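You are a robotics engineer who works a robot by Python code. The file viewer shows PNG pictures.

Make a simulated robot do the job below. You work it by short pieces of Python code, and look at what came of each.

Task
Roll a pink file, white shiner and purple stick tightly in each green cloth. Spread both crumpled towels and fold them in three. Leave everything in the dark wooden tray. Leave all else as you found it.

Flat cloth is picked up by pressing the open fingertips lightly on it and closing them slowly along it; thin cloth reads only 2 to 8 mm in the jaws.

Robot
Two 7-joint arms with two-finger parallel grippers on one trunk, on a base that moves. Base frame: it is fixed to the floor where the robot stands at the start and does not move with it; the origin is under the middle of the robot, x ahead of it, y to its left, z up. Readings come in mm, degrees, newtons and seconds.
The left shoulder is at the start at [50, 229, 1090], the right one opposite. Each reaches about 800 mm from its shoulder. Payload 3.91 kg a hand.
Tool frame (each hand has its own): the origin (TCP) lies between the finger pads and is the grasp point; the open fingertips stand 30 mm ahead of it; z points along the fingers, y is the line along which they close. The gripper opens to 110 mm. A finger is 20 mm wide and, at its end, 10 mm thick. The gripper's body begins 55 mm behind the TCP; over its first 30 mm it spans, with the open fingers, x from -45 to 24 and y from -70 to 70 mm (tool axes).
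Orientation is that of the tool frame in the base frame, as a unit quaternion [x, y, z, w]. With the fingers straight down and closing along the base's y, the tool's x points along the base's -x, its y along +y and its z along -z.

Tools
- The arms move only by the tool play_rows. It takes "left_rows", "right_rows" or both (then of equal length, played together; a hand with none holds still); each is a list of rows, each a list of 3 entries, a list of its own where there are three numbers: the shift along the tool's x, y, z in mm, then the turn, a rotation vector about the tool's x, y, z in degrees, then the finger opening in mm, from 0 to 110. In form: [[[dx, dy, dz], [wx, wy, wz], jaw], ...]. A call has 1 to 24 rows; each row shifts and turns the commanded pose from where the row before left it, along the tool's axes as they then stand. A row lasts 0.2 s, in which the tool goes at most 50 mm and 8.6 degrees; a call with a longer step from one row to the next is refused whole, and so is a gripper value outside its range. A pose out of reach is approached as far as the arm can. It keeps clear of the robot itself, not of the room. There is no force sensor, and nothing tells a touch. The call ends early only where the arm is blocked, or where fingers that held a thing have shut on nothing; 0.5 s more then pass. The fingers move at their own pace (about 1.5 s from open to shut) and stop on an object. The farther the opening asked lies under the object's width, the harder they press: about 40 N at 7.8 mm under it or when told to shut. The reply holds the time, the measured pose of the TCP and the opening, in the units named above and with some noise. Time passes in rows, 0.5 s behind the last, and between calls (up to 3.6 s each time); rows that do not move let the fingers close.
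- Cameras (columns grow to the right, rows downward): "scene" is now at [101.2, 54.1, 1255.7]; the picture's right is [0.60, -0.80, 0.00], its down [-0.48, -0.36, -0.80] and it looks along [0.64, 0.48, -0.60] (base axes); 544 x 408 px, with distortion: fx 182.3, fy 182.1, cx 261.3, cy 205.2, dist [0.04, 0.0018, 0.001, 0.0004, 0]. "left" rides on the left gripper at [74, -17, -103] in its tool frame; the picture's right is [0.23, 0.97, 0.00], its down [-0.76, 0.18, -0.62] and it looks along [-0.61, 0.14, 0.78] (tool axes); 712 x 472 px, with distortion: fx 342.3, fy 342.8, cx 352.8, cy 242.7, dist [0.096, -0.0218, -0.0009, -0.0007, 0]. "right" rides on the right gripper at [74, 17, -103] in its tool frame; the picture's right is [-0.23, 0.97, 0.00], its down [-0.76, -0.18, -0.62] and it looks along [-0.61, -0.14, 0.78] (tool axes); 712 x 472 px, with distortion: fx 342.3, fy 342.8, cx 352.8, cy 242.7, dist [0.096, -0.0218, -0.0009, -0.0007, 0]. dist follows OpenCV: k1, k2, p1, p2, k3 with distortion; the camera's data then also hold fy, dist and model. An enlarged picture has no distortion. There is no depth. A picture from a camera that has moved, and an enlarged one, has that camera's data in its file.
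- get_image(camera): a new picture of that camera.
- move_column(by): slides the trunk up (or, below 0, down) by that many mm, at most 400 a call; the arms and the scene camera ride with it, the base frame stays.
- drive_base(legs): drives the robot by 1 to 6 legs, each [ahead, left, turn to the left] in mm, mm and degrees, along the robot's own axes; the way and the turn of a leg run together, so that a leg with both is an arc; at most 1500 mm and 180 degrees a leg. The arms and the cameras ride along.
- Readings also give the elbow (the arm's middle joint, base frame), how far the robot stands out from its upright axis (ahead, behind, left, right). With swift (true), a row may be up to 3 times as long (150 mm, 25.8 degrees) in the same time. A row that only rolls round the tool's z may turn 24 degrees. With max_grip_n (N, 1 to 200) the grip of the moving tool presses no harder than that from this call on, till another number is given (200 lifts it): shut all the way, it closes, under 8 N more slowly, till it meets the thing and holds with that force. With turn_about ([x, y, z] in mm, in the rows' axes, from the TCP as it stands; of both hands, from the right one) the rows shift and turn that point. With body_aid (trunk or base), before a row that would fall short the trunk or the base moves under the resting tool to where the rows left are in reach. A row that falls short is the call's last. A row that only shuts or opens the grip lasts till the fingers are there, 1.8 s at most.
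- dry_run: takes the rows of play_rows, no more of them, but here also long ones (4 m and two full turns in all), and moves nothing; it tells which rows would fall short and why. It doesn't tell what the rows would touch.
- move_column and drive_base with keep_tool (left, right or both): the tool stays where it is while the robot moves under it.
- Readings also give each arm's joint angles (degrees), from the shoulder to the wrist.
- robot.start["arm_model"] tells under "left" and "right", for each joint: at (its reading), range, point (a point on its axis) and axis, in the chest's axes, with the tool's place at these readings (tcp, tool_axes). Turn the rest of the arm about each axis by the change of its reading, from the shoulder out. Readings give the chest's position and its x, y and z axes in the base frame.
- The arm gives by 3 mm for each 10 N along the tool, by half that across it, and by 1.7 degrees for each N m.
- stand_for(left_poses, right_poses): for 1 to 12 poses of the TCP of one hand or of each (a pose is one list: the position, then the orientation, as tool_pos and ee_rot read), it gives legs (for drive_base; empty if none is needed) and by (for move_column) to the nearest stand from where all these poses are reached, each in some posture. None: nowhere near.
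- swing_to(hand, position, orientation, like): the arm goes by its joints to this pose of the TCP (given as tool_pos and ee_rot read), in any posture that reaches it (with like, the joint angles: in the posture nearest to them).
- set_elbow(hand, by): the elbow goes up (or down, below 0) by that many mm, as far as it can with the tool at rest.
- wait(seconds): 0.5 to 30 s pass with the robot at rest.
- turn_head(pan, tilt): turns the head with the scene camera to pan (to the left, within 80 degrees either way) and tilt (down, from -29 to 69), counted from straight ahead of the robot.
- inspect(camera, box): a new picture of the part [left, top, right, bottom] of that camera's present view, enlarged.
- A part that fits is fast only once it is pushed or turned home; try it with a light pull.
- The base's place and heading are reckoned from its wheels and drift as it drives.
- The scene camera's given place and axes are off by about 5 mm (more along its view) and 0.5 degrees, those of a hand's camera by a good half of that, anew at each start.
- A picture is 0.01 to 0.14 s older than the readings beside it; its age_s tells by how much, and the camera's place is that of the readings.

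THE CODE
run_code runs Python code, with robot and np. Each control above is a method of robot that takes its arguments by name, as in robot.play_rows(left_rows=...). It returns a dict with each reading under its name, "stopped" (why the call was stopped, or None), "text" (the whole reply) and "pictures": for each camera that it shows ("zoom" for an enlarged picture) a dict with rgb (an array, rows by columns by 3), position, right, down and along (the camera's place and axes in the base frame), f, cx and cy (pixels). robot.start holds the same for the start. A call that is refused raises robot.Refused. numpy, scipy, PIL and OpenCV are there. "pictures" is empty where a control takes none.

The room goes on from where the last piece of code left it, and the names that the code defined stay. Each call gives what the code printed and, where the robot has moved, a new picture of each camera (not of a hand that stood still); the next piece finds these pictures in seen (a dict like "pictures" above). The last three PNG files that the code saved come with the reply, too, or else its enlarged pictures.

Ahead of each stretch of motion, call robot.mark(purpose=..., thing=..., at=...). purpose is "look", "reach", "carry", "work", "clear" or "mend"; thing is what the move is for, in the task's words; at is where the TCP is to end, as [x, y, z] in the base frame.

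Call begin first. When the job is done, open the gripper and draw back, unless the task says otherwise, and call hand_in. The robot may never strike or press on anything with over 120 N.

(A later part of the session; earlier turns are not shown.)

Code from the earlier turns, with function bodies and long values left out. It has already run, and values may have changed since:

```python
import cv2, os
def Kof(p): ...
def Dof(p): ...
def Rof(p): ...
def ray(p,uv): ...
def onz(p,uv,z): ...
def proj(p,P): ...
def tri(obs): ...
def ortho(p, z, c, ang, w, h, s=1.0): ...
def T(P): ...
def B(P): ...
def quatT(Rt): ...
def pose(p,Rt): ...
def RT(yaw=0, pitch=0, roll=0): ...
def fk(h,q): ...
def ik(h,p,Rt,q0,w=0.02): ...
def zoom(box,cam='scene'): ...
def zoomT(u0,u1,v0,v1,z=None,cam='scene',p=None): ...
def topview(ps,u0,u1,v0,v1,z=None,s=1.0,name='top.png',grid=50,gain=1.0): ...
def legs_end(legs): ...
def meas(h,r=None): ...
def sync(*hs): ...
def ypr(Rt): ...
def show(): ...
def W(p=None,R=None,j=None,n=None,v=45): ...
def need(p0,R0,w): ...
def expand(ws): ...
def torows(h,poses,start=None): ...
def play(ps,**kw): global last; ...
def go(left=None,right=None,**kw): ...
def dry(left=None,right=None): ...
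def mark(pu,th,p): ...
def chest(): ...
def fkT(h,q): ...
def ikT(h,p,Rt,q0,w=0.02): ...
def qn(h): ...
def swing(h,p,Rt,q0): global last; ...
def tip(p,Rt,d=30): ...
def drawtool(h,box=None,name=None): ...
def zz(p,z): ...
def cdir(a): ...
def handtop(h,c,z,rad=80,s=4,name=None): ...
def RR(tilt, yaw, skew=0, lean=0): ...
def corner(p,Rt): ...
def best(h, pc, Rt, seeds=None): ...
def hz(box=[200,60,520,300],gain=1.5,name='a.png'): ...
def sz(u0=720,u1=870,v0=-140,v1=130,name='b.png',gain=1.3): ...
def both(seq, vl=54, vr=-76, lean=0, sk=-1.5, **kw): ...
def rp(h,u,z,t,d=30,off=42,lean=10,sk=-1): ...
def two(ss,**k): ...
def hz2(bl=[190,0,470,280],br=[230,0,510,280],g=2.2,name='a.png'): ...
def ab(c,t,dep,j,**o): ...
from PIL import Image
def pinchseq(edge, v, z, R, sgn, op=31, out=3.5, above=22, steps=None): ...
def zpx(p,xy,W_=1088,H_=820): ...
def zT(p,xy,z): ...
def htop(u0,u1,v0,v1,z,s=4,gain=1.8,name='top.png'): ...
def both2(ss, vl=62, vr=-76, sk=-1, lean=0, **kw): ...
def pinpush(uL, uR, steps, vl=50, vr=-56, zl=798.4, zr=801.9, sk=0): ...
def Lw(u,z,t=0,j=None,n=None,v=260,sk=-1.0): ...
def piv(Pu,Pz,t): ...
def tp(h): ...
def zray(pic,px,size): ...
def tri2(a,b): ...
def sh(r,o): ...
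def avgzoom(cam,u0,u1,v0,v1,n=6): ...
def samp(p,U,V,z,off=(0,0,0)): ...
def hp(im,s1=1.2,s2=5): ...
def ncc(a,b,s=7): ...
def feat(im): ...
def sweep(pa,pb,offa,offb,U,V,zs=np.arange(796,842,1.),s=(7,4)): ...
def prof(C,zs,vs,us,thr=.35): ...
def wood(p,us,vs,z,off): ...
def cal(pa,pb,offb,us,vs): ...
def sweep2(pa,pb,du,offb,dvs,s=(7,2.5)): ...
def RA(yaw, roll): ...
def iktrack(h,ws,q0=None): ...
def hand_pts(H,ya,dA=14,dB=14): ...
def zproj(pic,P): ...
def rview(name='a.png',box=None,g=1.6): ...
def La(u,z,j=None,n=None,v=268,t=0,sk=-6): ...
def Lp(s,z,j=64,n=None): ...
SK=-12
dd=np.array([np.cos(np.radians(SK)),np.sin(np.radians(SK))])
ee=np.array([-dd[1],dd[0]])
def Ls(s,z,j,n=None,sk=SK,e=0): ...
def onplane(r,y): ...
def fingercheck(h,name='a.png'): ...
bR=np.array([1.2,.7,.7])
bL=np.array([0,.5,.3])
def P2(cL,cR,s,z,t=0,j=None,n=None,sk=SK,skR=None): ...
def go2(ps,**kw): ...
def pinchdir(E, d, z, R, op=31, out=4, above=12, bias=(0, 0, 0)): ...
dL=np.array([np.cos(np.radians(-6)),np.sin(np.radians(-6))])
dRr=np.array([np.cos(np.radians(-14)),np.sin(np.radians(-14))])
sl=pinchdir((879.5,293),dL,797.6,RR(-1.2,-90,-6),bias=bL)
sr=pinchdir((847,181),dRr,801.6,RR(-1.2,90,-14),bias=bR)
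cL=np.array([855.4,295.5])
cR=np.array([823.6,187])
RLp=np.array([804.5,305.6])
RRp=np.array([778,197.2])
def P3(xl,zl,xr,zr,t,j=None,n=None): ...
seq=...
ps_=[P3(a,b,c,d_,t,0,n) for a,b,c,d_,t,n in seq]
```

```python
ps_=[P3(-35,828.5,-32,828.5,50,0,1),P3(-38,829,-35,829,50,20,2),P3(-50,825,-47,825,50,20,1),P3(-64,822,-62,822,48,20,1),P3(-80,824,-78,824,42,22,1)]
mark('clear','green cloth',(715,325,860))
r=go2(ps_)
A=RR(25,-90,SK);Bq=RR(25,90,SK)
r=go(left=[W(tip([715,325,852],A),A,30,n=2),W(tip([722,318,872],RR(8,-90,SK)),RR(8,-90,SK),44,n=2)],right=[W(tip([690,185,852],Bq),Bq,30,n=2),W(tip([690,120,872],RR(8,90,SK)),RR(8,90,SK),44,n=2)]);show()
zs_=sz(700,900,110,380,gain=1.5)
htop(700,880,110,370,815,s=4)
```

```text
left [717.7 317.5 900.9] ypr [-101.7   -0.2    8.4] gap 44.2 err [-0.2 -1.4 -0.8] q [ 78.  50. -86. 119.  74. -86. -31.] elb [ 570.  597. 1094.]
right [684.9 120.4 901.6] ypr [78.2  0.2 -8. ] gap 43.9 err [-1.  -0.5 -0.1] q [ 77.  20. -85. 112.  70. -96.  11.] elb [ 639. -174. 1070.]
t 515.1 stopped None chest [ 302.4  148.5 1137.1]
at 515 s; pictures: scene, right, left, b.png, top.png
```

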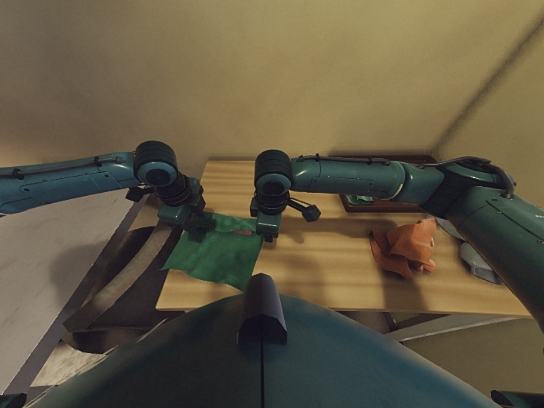

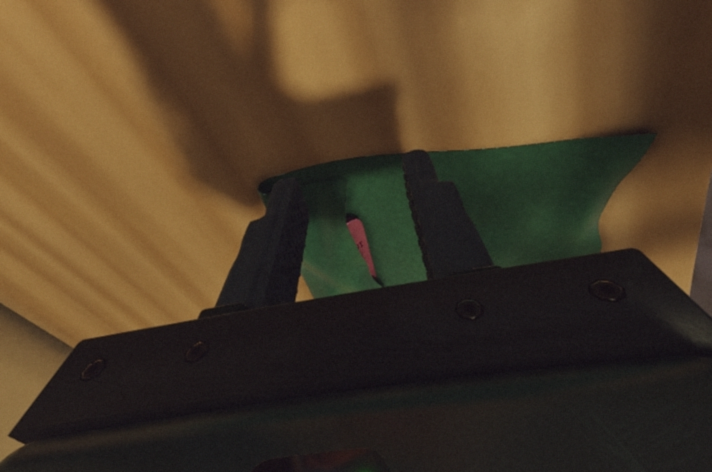

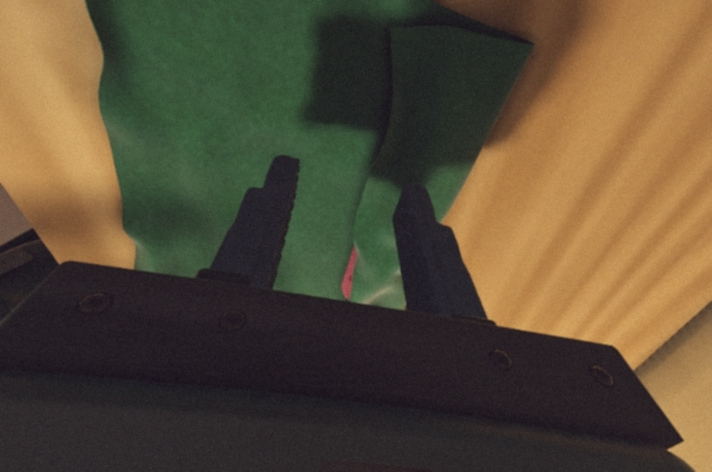

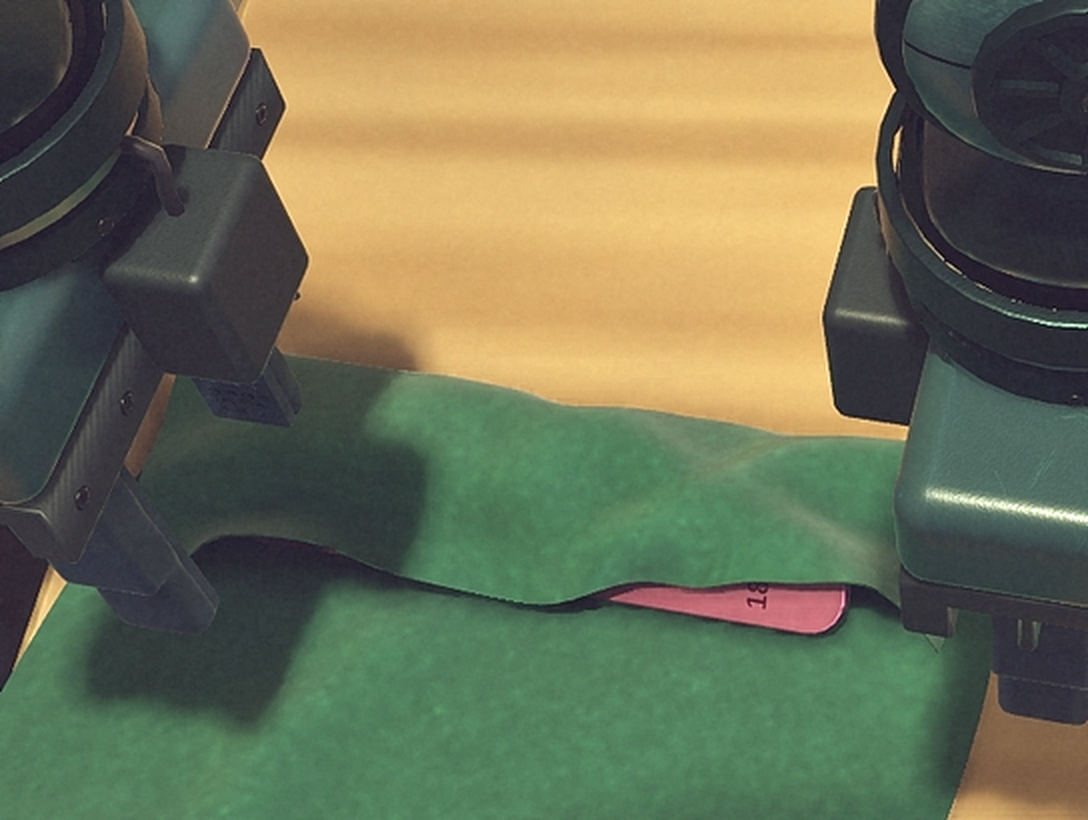

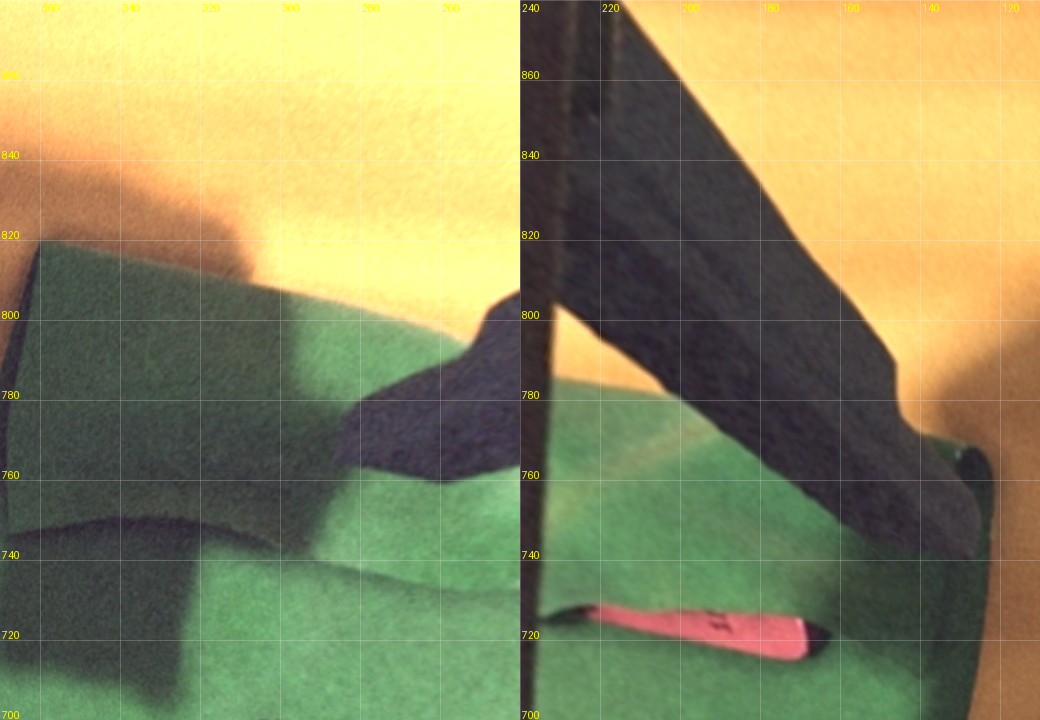

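```python
zr=zoom([300,170,420,300],'right');Image.fromarray((255*np.clip(cv2.resize(zr['rgb'],None,fx=1.5,fy=1.5)/255.*2.4,0,1)**0.8).astype('u1')).save('a.png')
zs2=sz(705,790,150,260,gain=1.7)
zs3=sz(730,820,260,360,gain=2.6,name='top.png')
```

```text
at 515 s; pictures: a.png, b.png, top.png
```

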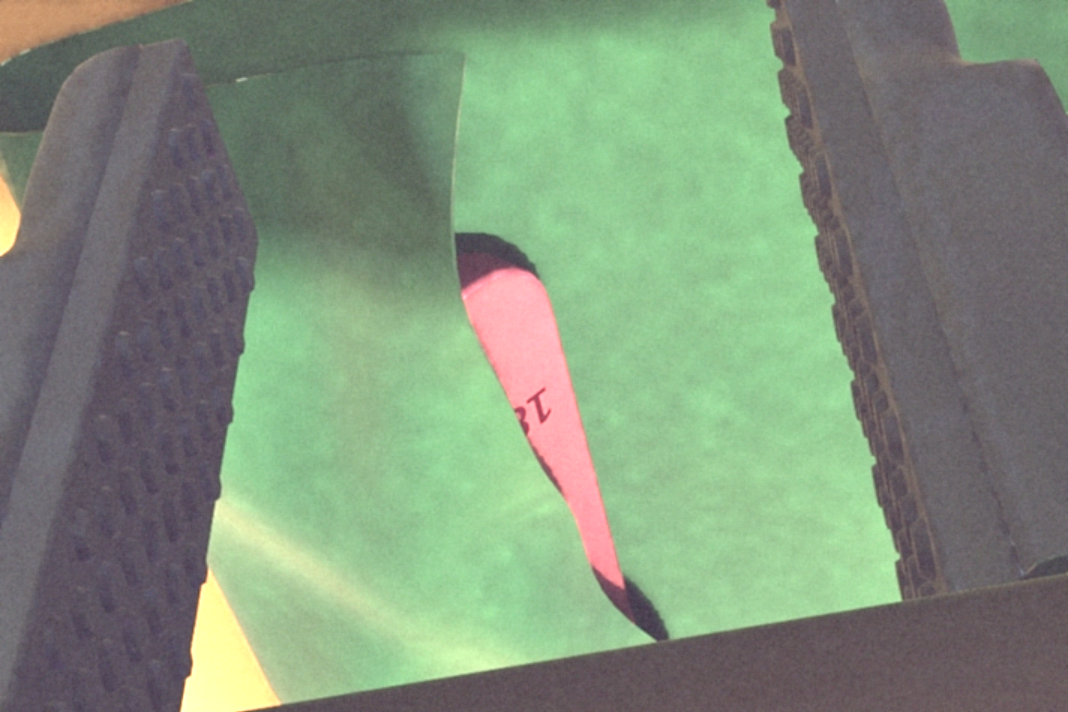

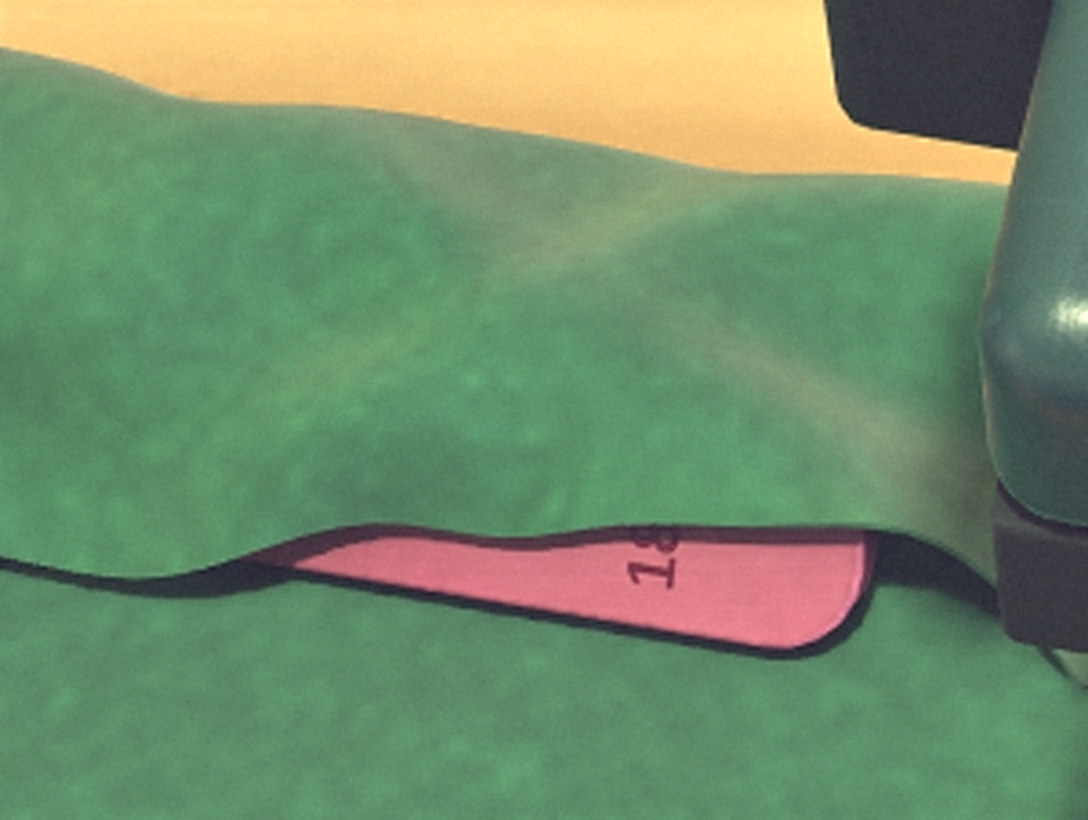

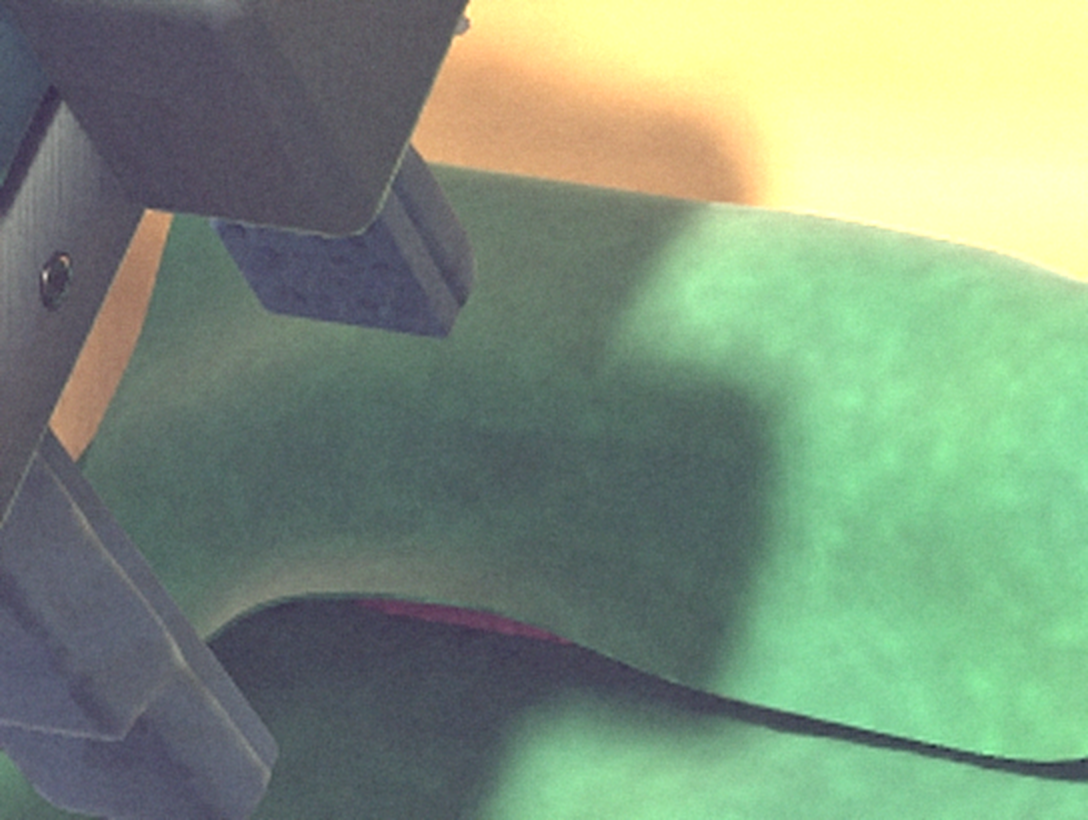

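```python
RNG=np.array(robot.start['arm_model']['left']['range'])
def HR(h,t,psi): return RR(t,-90 if h=='left' else 90,psi)
def hpose(h,C,t,psi,e=14,depth=13):
    R=HR(h,t,psi);eee=np.array([-np.sin(np.radians(psi)),np.cos(np.radians(psi)),0])
    return tip(np.array(C,float)+(e if h=='left' else -e)*eee+depth*R[:,2],R),R
def track(h,poses,q):
    out=[]
    for p,R in poses:
        q,e=ikT(h,p,R,q);out.append((q.copy(),e))
    return out
def marg(q): return np.min(np.minimum(q-RNG[:,0],RNG[:,1]-q))
qL0=np.array([78,33,-85,97,79,-88,-30.]);qR0=np.array([77,15,-85,90,78,-90,-15.])
res=[]
for al in(40,50,60):
  for u in(700,760,820):
    for v in(60,110,160):
      for tg in(80,90,100):
        C=np.array([u,v,940.]);C0=np.array([760,200,900.])
        L=track('left',[hpose('left',C0+(C-C0)*k/8,tg*k/8,-al*k/8) for k in range(9)],qL0)
        C0=np.array([760,60,900.])
        Rr=track('right',[hpose('right',C0+(C-C0)*k/8,(tg-180)*k/8,-al*k/8) for k in range(9)],qR0)
        res.append((min(marg(L[-1][0]),marg(Rr[-1][0]),abs(L[-1][0][5])-5) if max(L[-1][1],Rr[-1][1])<1 else -99,al,u,v,tg,L[-1][0].round(),Rr[-1][0].round()))
for x in sorted(res,key=lambda x:-x[0])[:12]: print(x)
```

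```text
(np.float64(25.32083042501843), 60, 760, 110, 100, array([ 59.,  40., -96., 106., -96., -30.,  66.]), array([ 56.,  28., -59.,  69., 138., -88.,   0.]))
(np.float64(25.23923670885904), 60, 700, 160, 100, array([  50.,   53.,  -93.,  118., -103.,  -30.,   65.]), array([ 50.,  30., -61.,  86., 135., -76.,   6.]))
(np.float64(24.641993036281292), 60, 700, 110, 100, array([ 50.,  44., -93., 116., -90., -30.,  50.]), array([ 51.,  37., -61.,  87., 139., -79.,   3.]))
(np.float64(23.847228538373997), 50, 700, 110, 100, array([  54.,   41., -101.,  120.,  -72.,  -45.,   32.]), array([ 55.,  32., -64.,  78., 140., -91.,  -0.]))
(np.float64(22.231893447712295), 60, 760, 60, 100, array([ 56.,  32., -93., 102., -88., -28.,  55.]), array([ 56.,  34., -60.,  68., 141., -93.,  -3.]))
(np.float64(21.36283614118028), 50, 700, 160, 100, array([ 51.,  51., -98., 123., -82., -40.,  41.]), array([ 55.,  25., -63.,  77., 137., -87.,   2.]))
(np.float64(20.568437587923626), 60, 700, 60, 100, array([ 51.,  34., -93., 113., -80., -31.,  39.]), array([ 51.,  44., -62.,  87., 143., -84.,  -1.]))
(np.float64(20.047275021918907), 50, 700, 60, 100, array([  58.,   30., -105.,  116.,  -65.,  -51.,   27.]), array([ 56.,  38., -65.,  78., 143., -95.,  -4.]))
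(np.float64(17.615905206476697), 50, 700, 110, 90, array([ 51.,  43., -93., 126., -49., -37.,  11.]), array([ 51.,  29., -62.,  74., 146., -94.,  -4.]))
(np.float64(17.246774443559104), 50, 760, 160, 100, array([ 49.,  48., -88., 113., -87., -32.,  50.]), array([ 60.,  15., -61.,  55., 135., -98.,  -3.]))
(np.float64(16.053089312968794), 40, 700, 160, 100, array([  57.,   46., -108.,  126.,  -70.,  -58.,   28.]), array([ 59.,  18., -65.,  66., 137., -99.,  -2.]))
(np.float64(15.581027138787476), 50, 700, 160, 90, array([ 44.,  53., -85., 128., -56., -28.,  17.]), array([ 51.,  23., -61.,  72., 143., -90.,  -2.]))
at 515 s; pictures: none, as the robot has not moved
```

```python
C1=np.array([730,125,985.]);TG=100
Rg=RLp-47.6*ee
def Lg(s,z,j,n=None,t=0): 
    c=Rg+s*dd;A=RR(t,-90,SK);return W(tip(np.array([c[0],c[1],z])+bL,A),A,j,n=n)
def HW(h,C,t,psi,back=0,j=None,n=None,**k):
    p,R=hpose(h,C,t,psi,**k);return W(p-back*R[:,2],R,j,n=n)
wl=[Lg(-35,865,74,5),Lg(-23,850,74,5)]
wr=[HW('right',[745,50,930],-35,-35,j=60),HW('right',C1,TG-180,-60,back=105,j=60)]
C0=np.array([775,245,900.])
pathL=[HW('left',C0,8,SK),HW('left',[775,215,960],45,-20),HW('left',[760,175,985],80,-35),HW('left',C1,TG,-60)]
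dry(left=wl+[Lg(-23,802,74)]+pathL+[W()],right=wr+[W()]*5+[HW('right',C1,TG-180,-60)])
iktrack('left',wl+pathL);iktrack('right',wr+[HW('right',C1,TG-180,-60)])
mark('reach','green cloth roll',(772,264,850))
```

```text
every row is in reach
left [760. 267. 895.] [ 79.  34. -85. 100.  81. -90. -36.] (np.float64(0.0011310700004069304),)
left [772. 264. 880.] [ 78.  33. -86.  96.  80. -88. -38.] (np.float64(0.00015698229247161814),)
left [776. 259. 917.] [ 81.  35. -84. 103.  76. -87. -34.] (np.float64(0.0019432278818539794),)
left [768. 232. 972.] [ 78.  44. -84. 128.  41. -74. -21.] (np.float64(0.0025001034677556108),)
left [754. 196. 988.] [ 59.  50. -84. 133. -13. -48. -10.] (np.float64(0.005110788582598248),)
left [734. 146. 982.] [ 44.  46. -75. 118. -90. -16.  52.] (np.float64(0.07710588330242012),)
right [745.  33. 944.] [  72.   31.  -69.   81.  108. -103.   -3.] (np.float64(0.0017054990870970749),)
right [ 778.   14. 1006.] [ 61.  34. -53.  65. 141. -99.   5.] (np.float64(0.0007735451736835399),)
right [726. 104. 988.] [ 55.  32. -56.  83. 137. -83.  10.] (np.float64(0.0017605793001701446),)
at 515 s; pictures: scene
```

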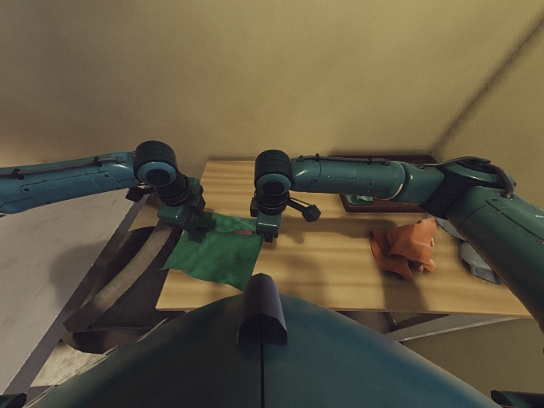

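```python
C1=np.array([712,120,960.]);AL=52
wr=[HW('right',[735,50,925],-35,-30,j=60),HW('right',C1,TG-180,-AL,back=105,j=60)]
pathL=[HW('left',C0,8,SK),HW('left',[775,215,950],45,-18),HW('left',[750,170,962],80,-32),HW('left',C1,TG,-AL)]
dry(left=wl+[Lg(-23,802,74)]+pathL+[W()],right=wr+[W()]*5+[HW('right',C1,TG-180,-AL)])
iktrack('left',wl+pathL);iktrack('right',wr+[HW('right',C1,TG-180,-AL)])
r=go(left=wl,right=wr);show()
zs_=sz(700,860,140,360,gain=1.5)
handtop('left',(770,265),806,rad=70,s=5.5,name='top.png');
```

```text
every row is in reach
left [760. 267. 895.] [ 79.  34. -85. 100.  81. -90. -36.] (np.float64(0.0011310700004069304),)
left [772. 264. 880.] [ 78.  33. -86.  96.  80. -88. -38.] (np.float64(0.00015698229247161814),)
left [776. 259. 917.] [ 81.  35. -84. 103.  76. -87. -34.] (np.float64(0.0019432278818539794),)
left [768. 232. 962.] [ 78.  43. -85. 127.  38. -76. -19.] (np.float64(0.002672679514347036),)
left [743. 191. 965.] [ 58.  47. -89. 133. -20. -55.  -5.] (np.float64(0.004909260765449865),)
left [713. 142. 957.] [ 44.  44. -85. 121. -73. -31.  30.] (np.float64(0.013985295754217706),)
right [736.  33. 939.] [  72.   31.  -70.   82.  108. -104.   -6.] (np.float64(0.0017558626030811238),)
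right [775.  17. 981.] [  63.   28.  -57.   56.  140. -108.   -2.] (np.float64(0.0007019116281397182),)
right [711.  98. 963.] [ 54.  30. -58.  78. 138. -91.   4.] (np.float64(0.0020958427566435556),)
left [772.1 263.7 879.8] ypr [-101.6    0.2    0.3] gap 74.1 err [-0.  -0.6 -0.5] q [ 78.  33. -86.  96.  79. -88. -38.] elb [ 622.  526. 1080.]
right [773.7  15.3 980. ] ypr [38.2 -0.  80.2] gap 59.8 err [-1.2 -1.4 -1.2] q [  62.   29.  -58.   56.  140. -108.   -2.] elb [ 602. -218. 1017.]
t 518.3 stopped None chest [ 302.2  148.6 1136.9]
at 518 s; pictures: scene, right, left, b.png, top.png
```

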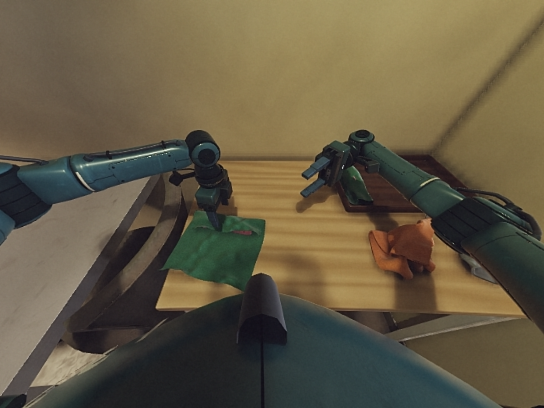

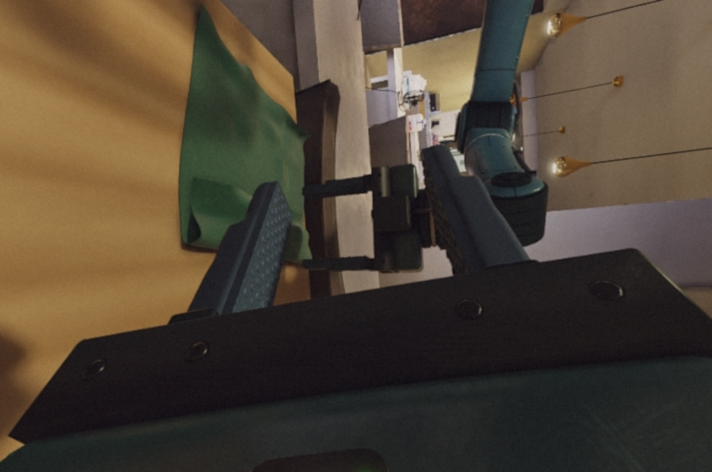

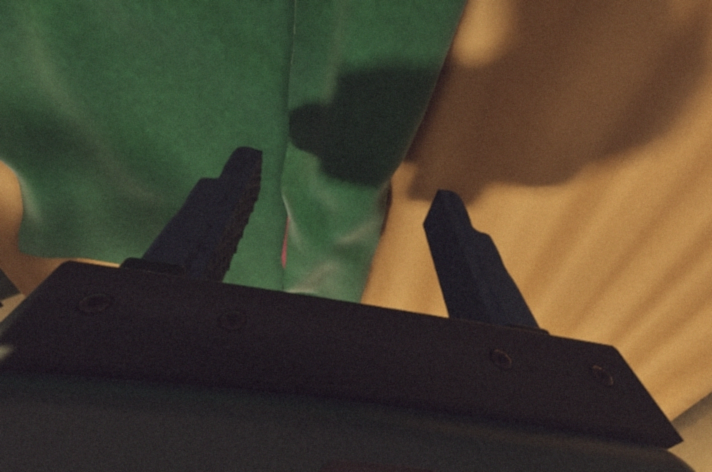

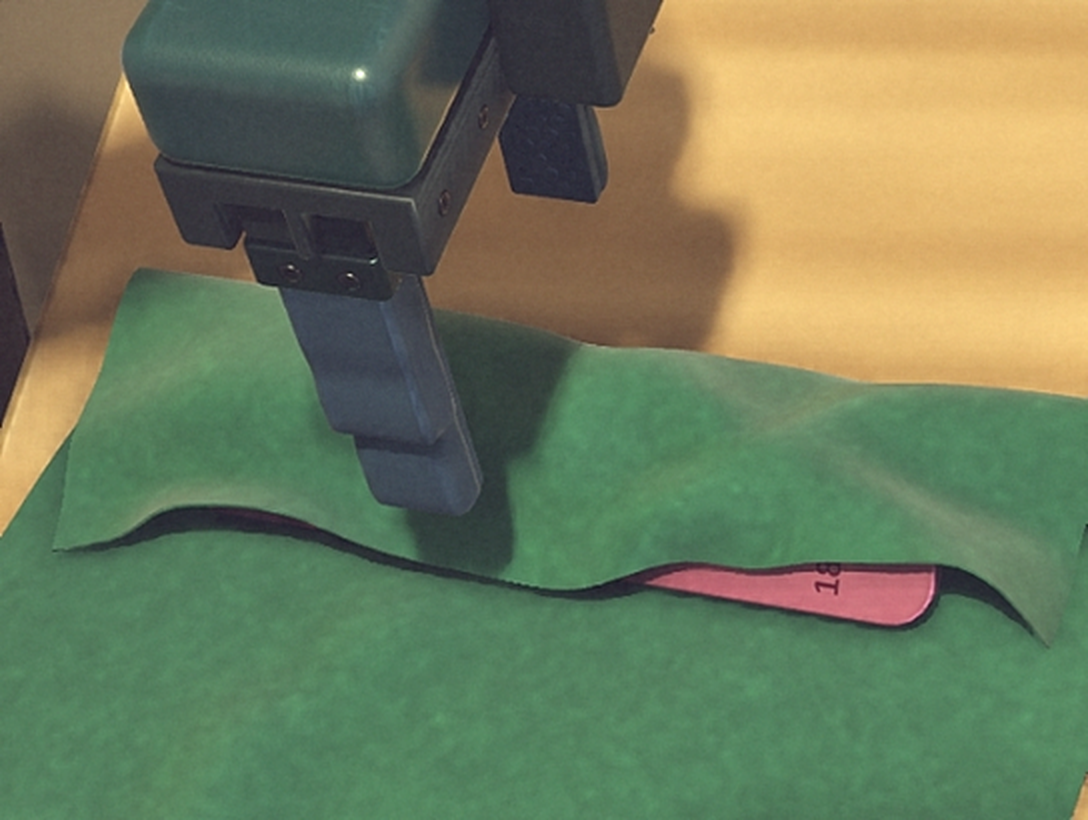

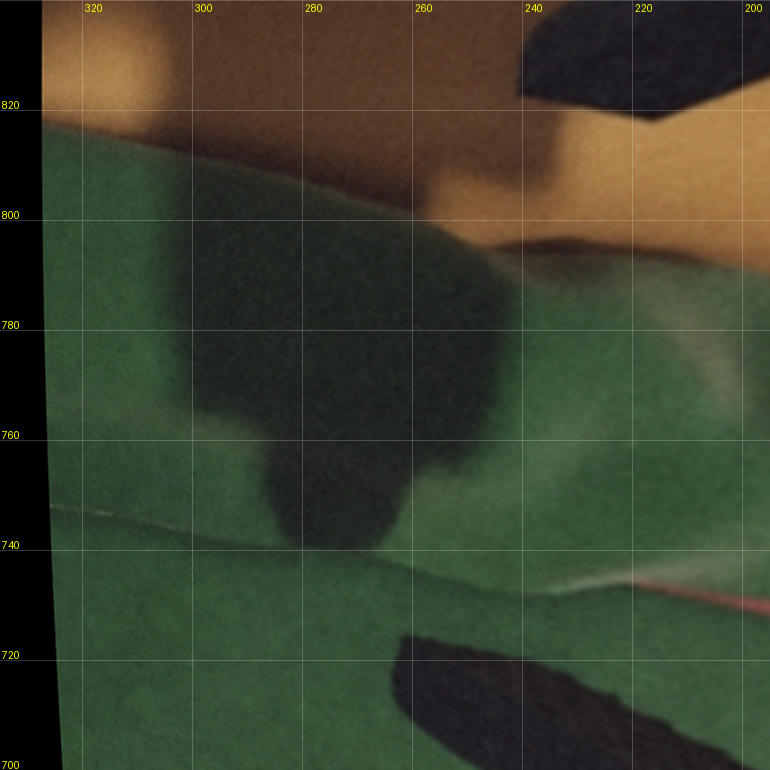

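```python
r=go(left=[Lg(-23,820,74,1),Lg(-23,802,74,2)],max_grip_n=6);show()
mark('work','green cloth roll',(786,261,802))
r=go(left=[Lg(14-j/2,802,j,1) for j in(70,66,62,58,54)]+[W(n=1)]);show()
zs_=sz(700,860,140,360,gain=1.5)
handtop('left',(770,265),812,rad=70,s=5.5,name='top.png');
rview(box=[150,130,350,330],g=1.8)
```

```text
left [772.  263.7 831.7] ypr [-101.7    0.1    0.2] gap 74.1 err [-0.1 -0.7 -0.6] q [ 74.  32. -89.  94.  76. -83. -39.] elb [ 620.  521. 1062.]
right [773.7  15.5 980. ] ypr [38.3  0.1 80. ] gap 59.8 err [-1.2 -1.2 -1.2] q [  63.   29.  -58.   56.  140. -108.   -2.] elb [ 602. -218. 1017.]
t 519.3 stopped None chest [ 302.4  148.7 1136.6]
left [782.5 261.3 832.4] ypr [-101.7    0.1    0.2] gap 55.1 err [ 0.6 -1.   0.1] q [ 74.  30. -89.  91.  76. -83. -40.] elb [ 624.  514. 1062.]
right [773.7  15.5 980. ] ypr [38.3  0.1 80. ] gap 59.8 err [-1.2 -1.2 -1.2] q [  63.   29.  -58.   56.  140. -108.   -2.] elb [ 602. -218. 1017.]
t 520.8 stopped None chest [ 302.2  148.6 1136.6]
at 521 s; pictures: scene, left, b.png, top.png, a.png
```

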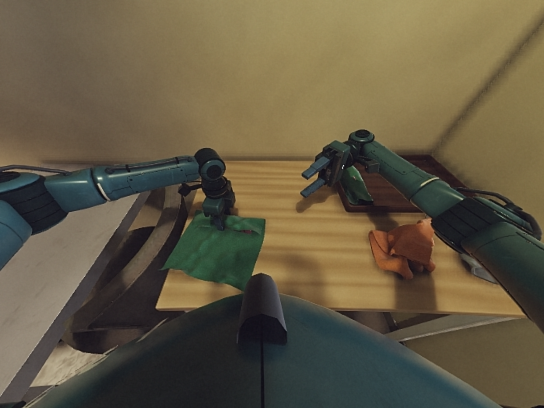

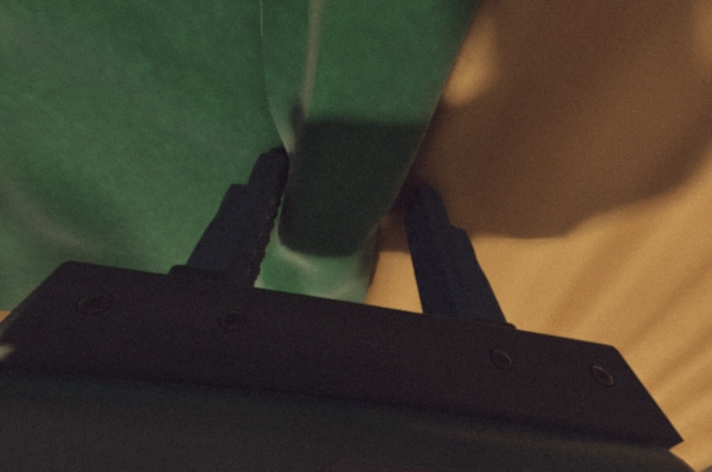

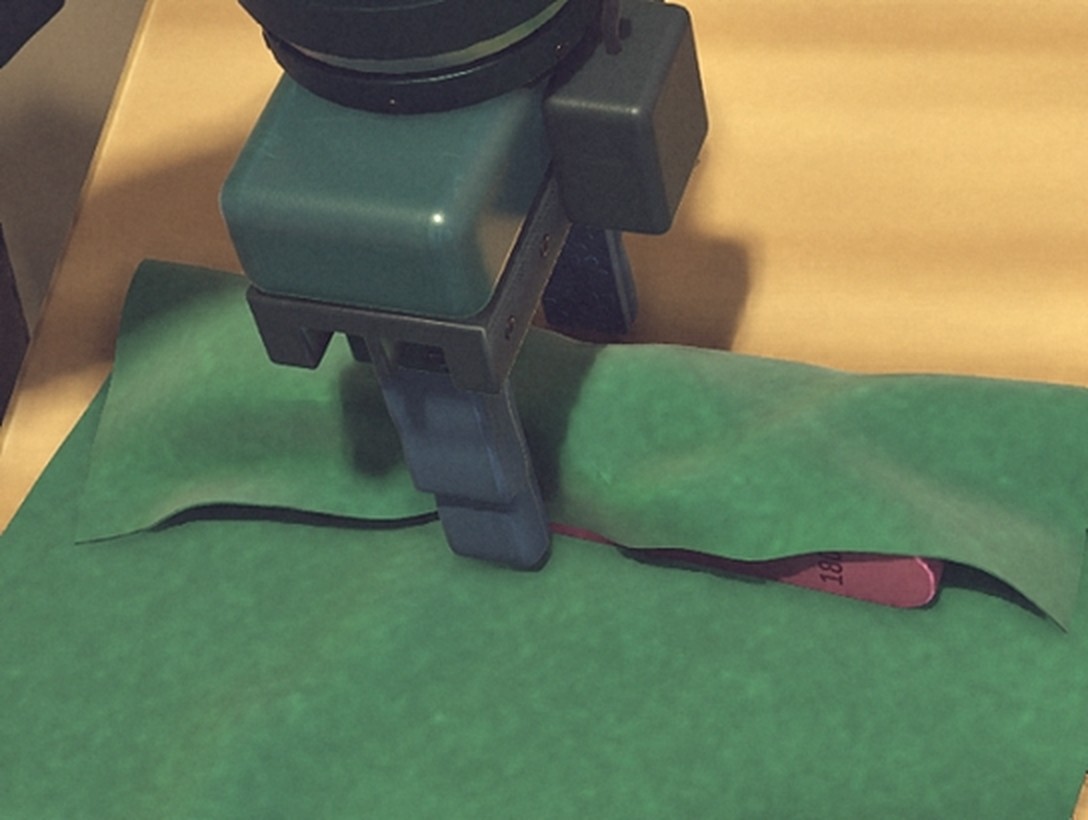

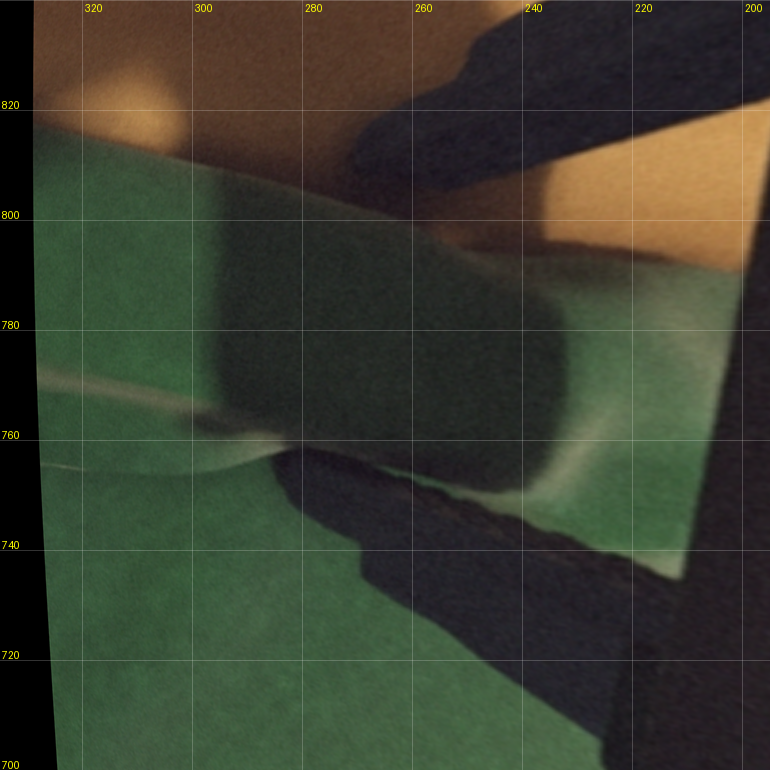

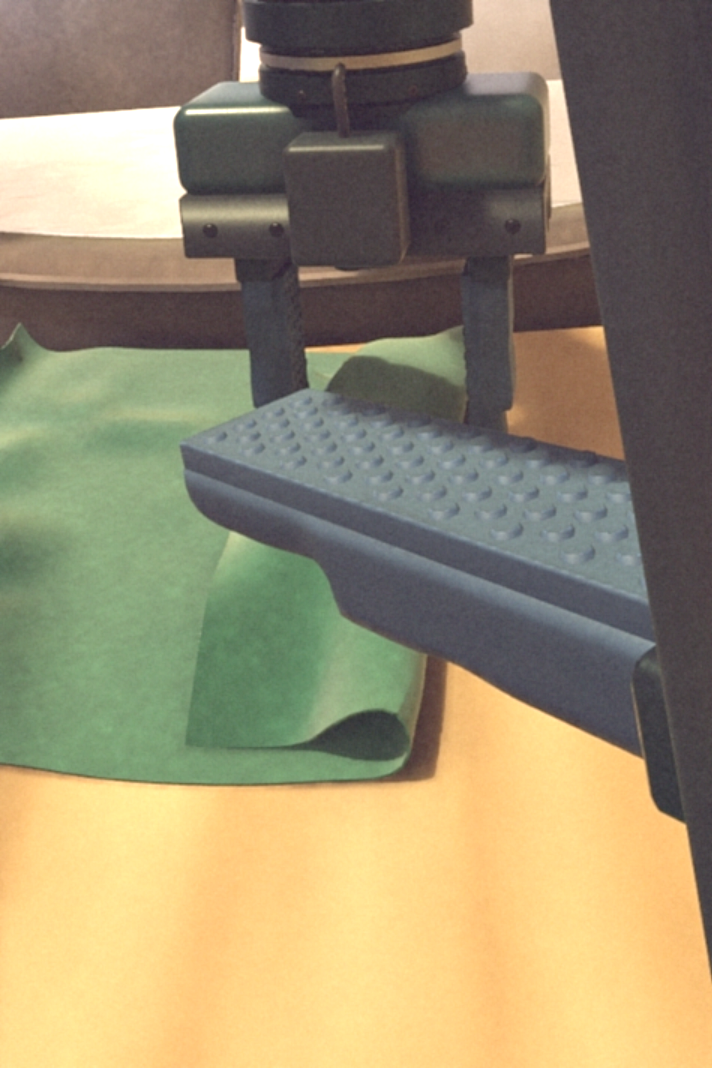

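```python
r=go(left=[Lg(14-j/2,802,j,1) for j in(50,47,44,41)]+[W(j=25,n=1),W(n=2)],max_grip_n=5);show()
zs_=sz(700,860,140,360,gain=1.5)
z1=zoom([220,40,470,290],'left');Image.fromarray((255*np.clip(cv2.resize(z1['rgb'],None,fx=1.5,fy=1.5)/255.*2.4,0,1)**0.8).astype('u1')).save('top.png')
rview(box=[150,130,350,330],g=1.8)
```

```text
left [788.8 260.  832.2] ypr [-101.7    0.2    0.1] gap 34.6 err [ 0.5 -0.9 -0.1] q [ 74.  30. -89.  89.  77. -83. -41.] elb [ 626.  510. 1062.]
right [773.7  15.5 980. ] ypr [38.3  0.1 80. ] gap 59.8 err [-1.2 -1.2 -1.2] q [  63.   29.  -58.   56.  140. -108.   -2.] elb [ 602. -218. 1017.]
t 523.0 stopped None chest [ 302.3  148.6 1136.6]
at 525 s; pictures: scene, left, b.png, top.png, a.png
```

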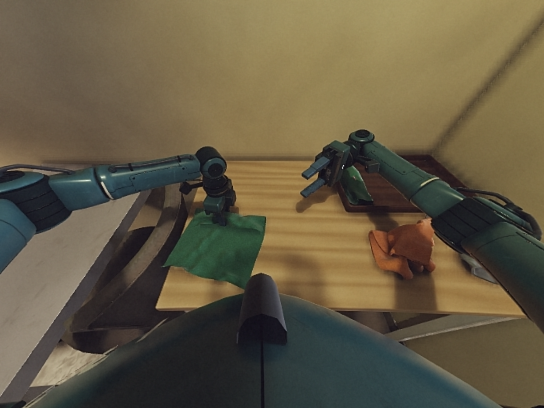

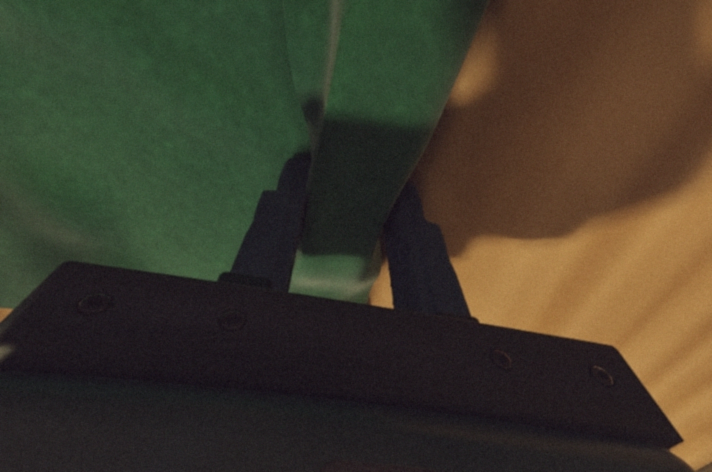

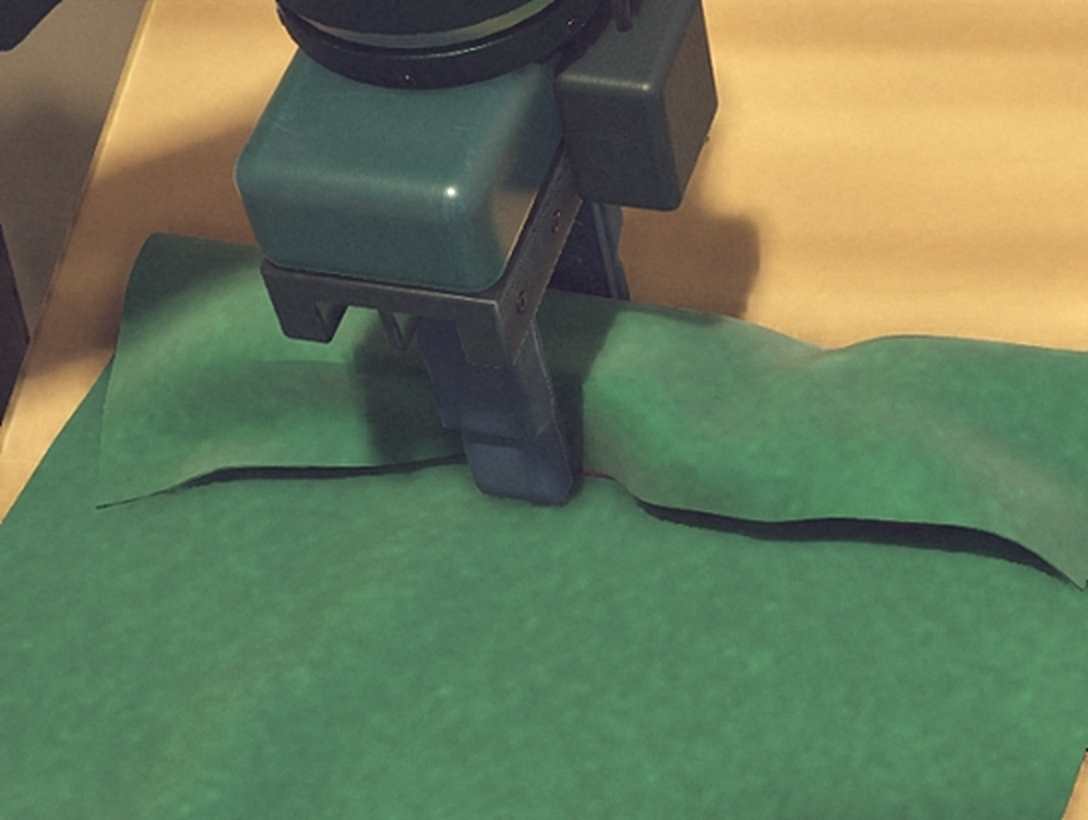

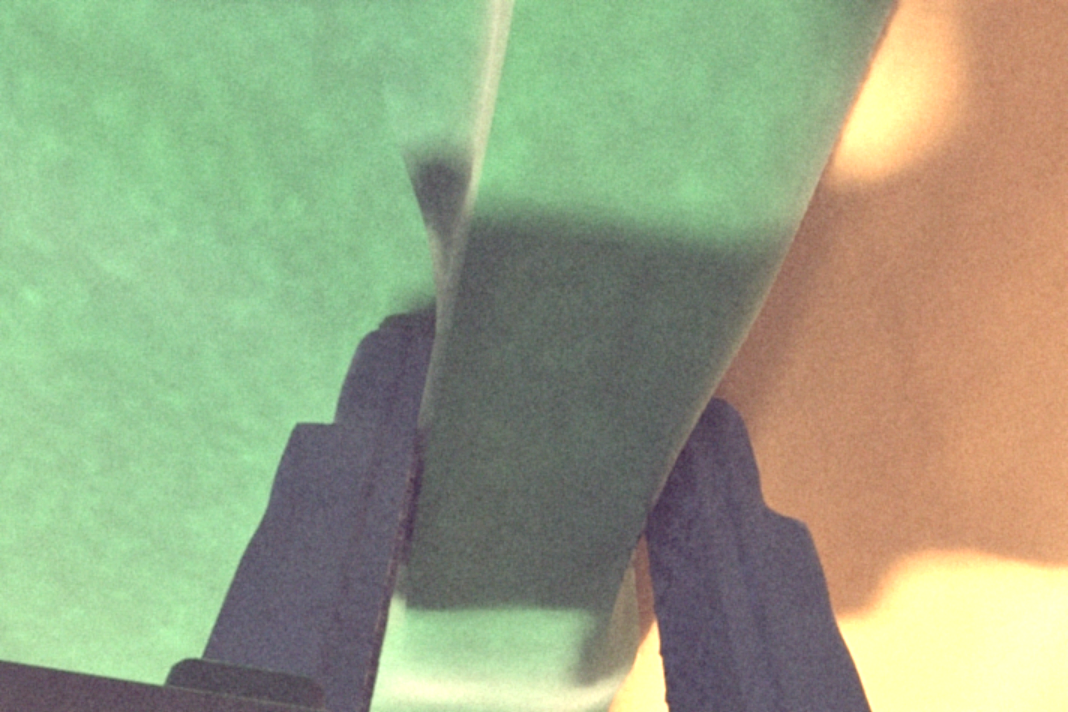

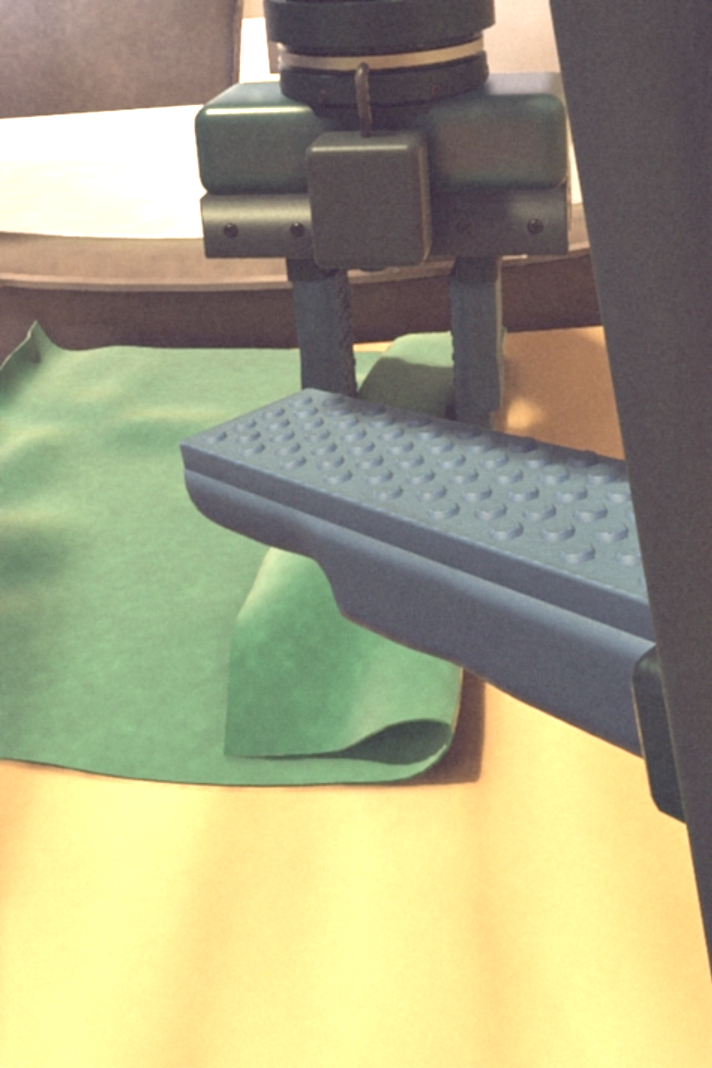

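```python
def hmap(c,e0,e1,cam,offb,du=-5,dvs=np.arange(-2,6.1,1),s0=-70,s1=30,thr=.45,zs=np.arange(798,850,1.),sk=SK,estep=10,nav=5):
    d=np.array([np.cos(np.radians(sk)),np.sin(np.radians(sk))]);e=np.array([-d[1],d[0]])
    S,E=np.meshgrid(np.arange(s1+10,s0-10,-1.),np.arange(e1+12,e0-12,-1.),indexing='ij')
    U=c[0]+S*d[0]+E*e[0];V=c[1]+S*d[1]+E*e[1]
    pa=avgzoom('scene',U.min(),U.max(),V.min(),V.max(),nav);pb=avgzoom(cam,U.min(),U.max(),V.min(),V.max(),nav)
    C=np.max([sweep(pa,pb,(du,dv,0),offb,U,V,zs=zs,s=(6,2.2))[0] for dv in dvs],0)
    ss=list(range(s0,s1,4));print('s   '+' '.join('%3d'%x for x in ss))
    for ev in range(e1,e0-1,-estep):
        j=int(np.argmin(abs(E[0]-ev)));row=[]
        for x in ss:
            i=int(np.argmin(abs(S[:,0]-x)));k=C[:,i,j].argmax();row.append('%3d'%(zs[k]-800) if C[k,i,j]>thr else '  .')
        print('%3d '%ev+' '.join(row))
cg=tp('left')[:2]
hmap(cg,-40,50,'left',(0,0,0),s0=-44,s1=32)
```

```text
s   -44 -40 -36 -32 -28 -24 -20 -16 -12  -8  -4   0   4   8  12  16  20  24  28
 50   0   1   1   1  11  11   .   .   .   .   .   .   .   .   .   .   .   .   .
 40   1   1   1   1  37  10   .   .   .   .   .   .   .   .   .   .   .   .   .
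 30   2   1   1   1   1   .   .   .   .   .   .   .   .   .   .   .   .   .   .
 20   2   2   2   2   2   .   .   .   .   .   .   .   .   .   .   .   .   .   .
 10   2   2   2   2   .   .   .   .   .   .   .   .   .   .   .   .   .   .   .
  0   1   1   2   .   .   .   .   .   .   .   .   .   .   .   .   .   .   .   .
-10   1   1   .   .   .   .   .   .   .   .   .   .   .   .   .   .   .   .   .
-20   1   .   .   .   .   .   .   .   .   .   .   .   .   .   .   .   .   .   .
-30   .   .   .   .   .   .   .   .   .   .   .  20   .   .   .   .   .   .   .
-40   .   .   .   .   .   .   .   .   .   .   .   8   7   .   .   .   .   .   .
at 529 s; pictures: 1150_zoom.png, 1151_zoom.png, 1152_zoom.png
```

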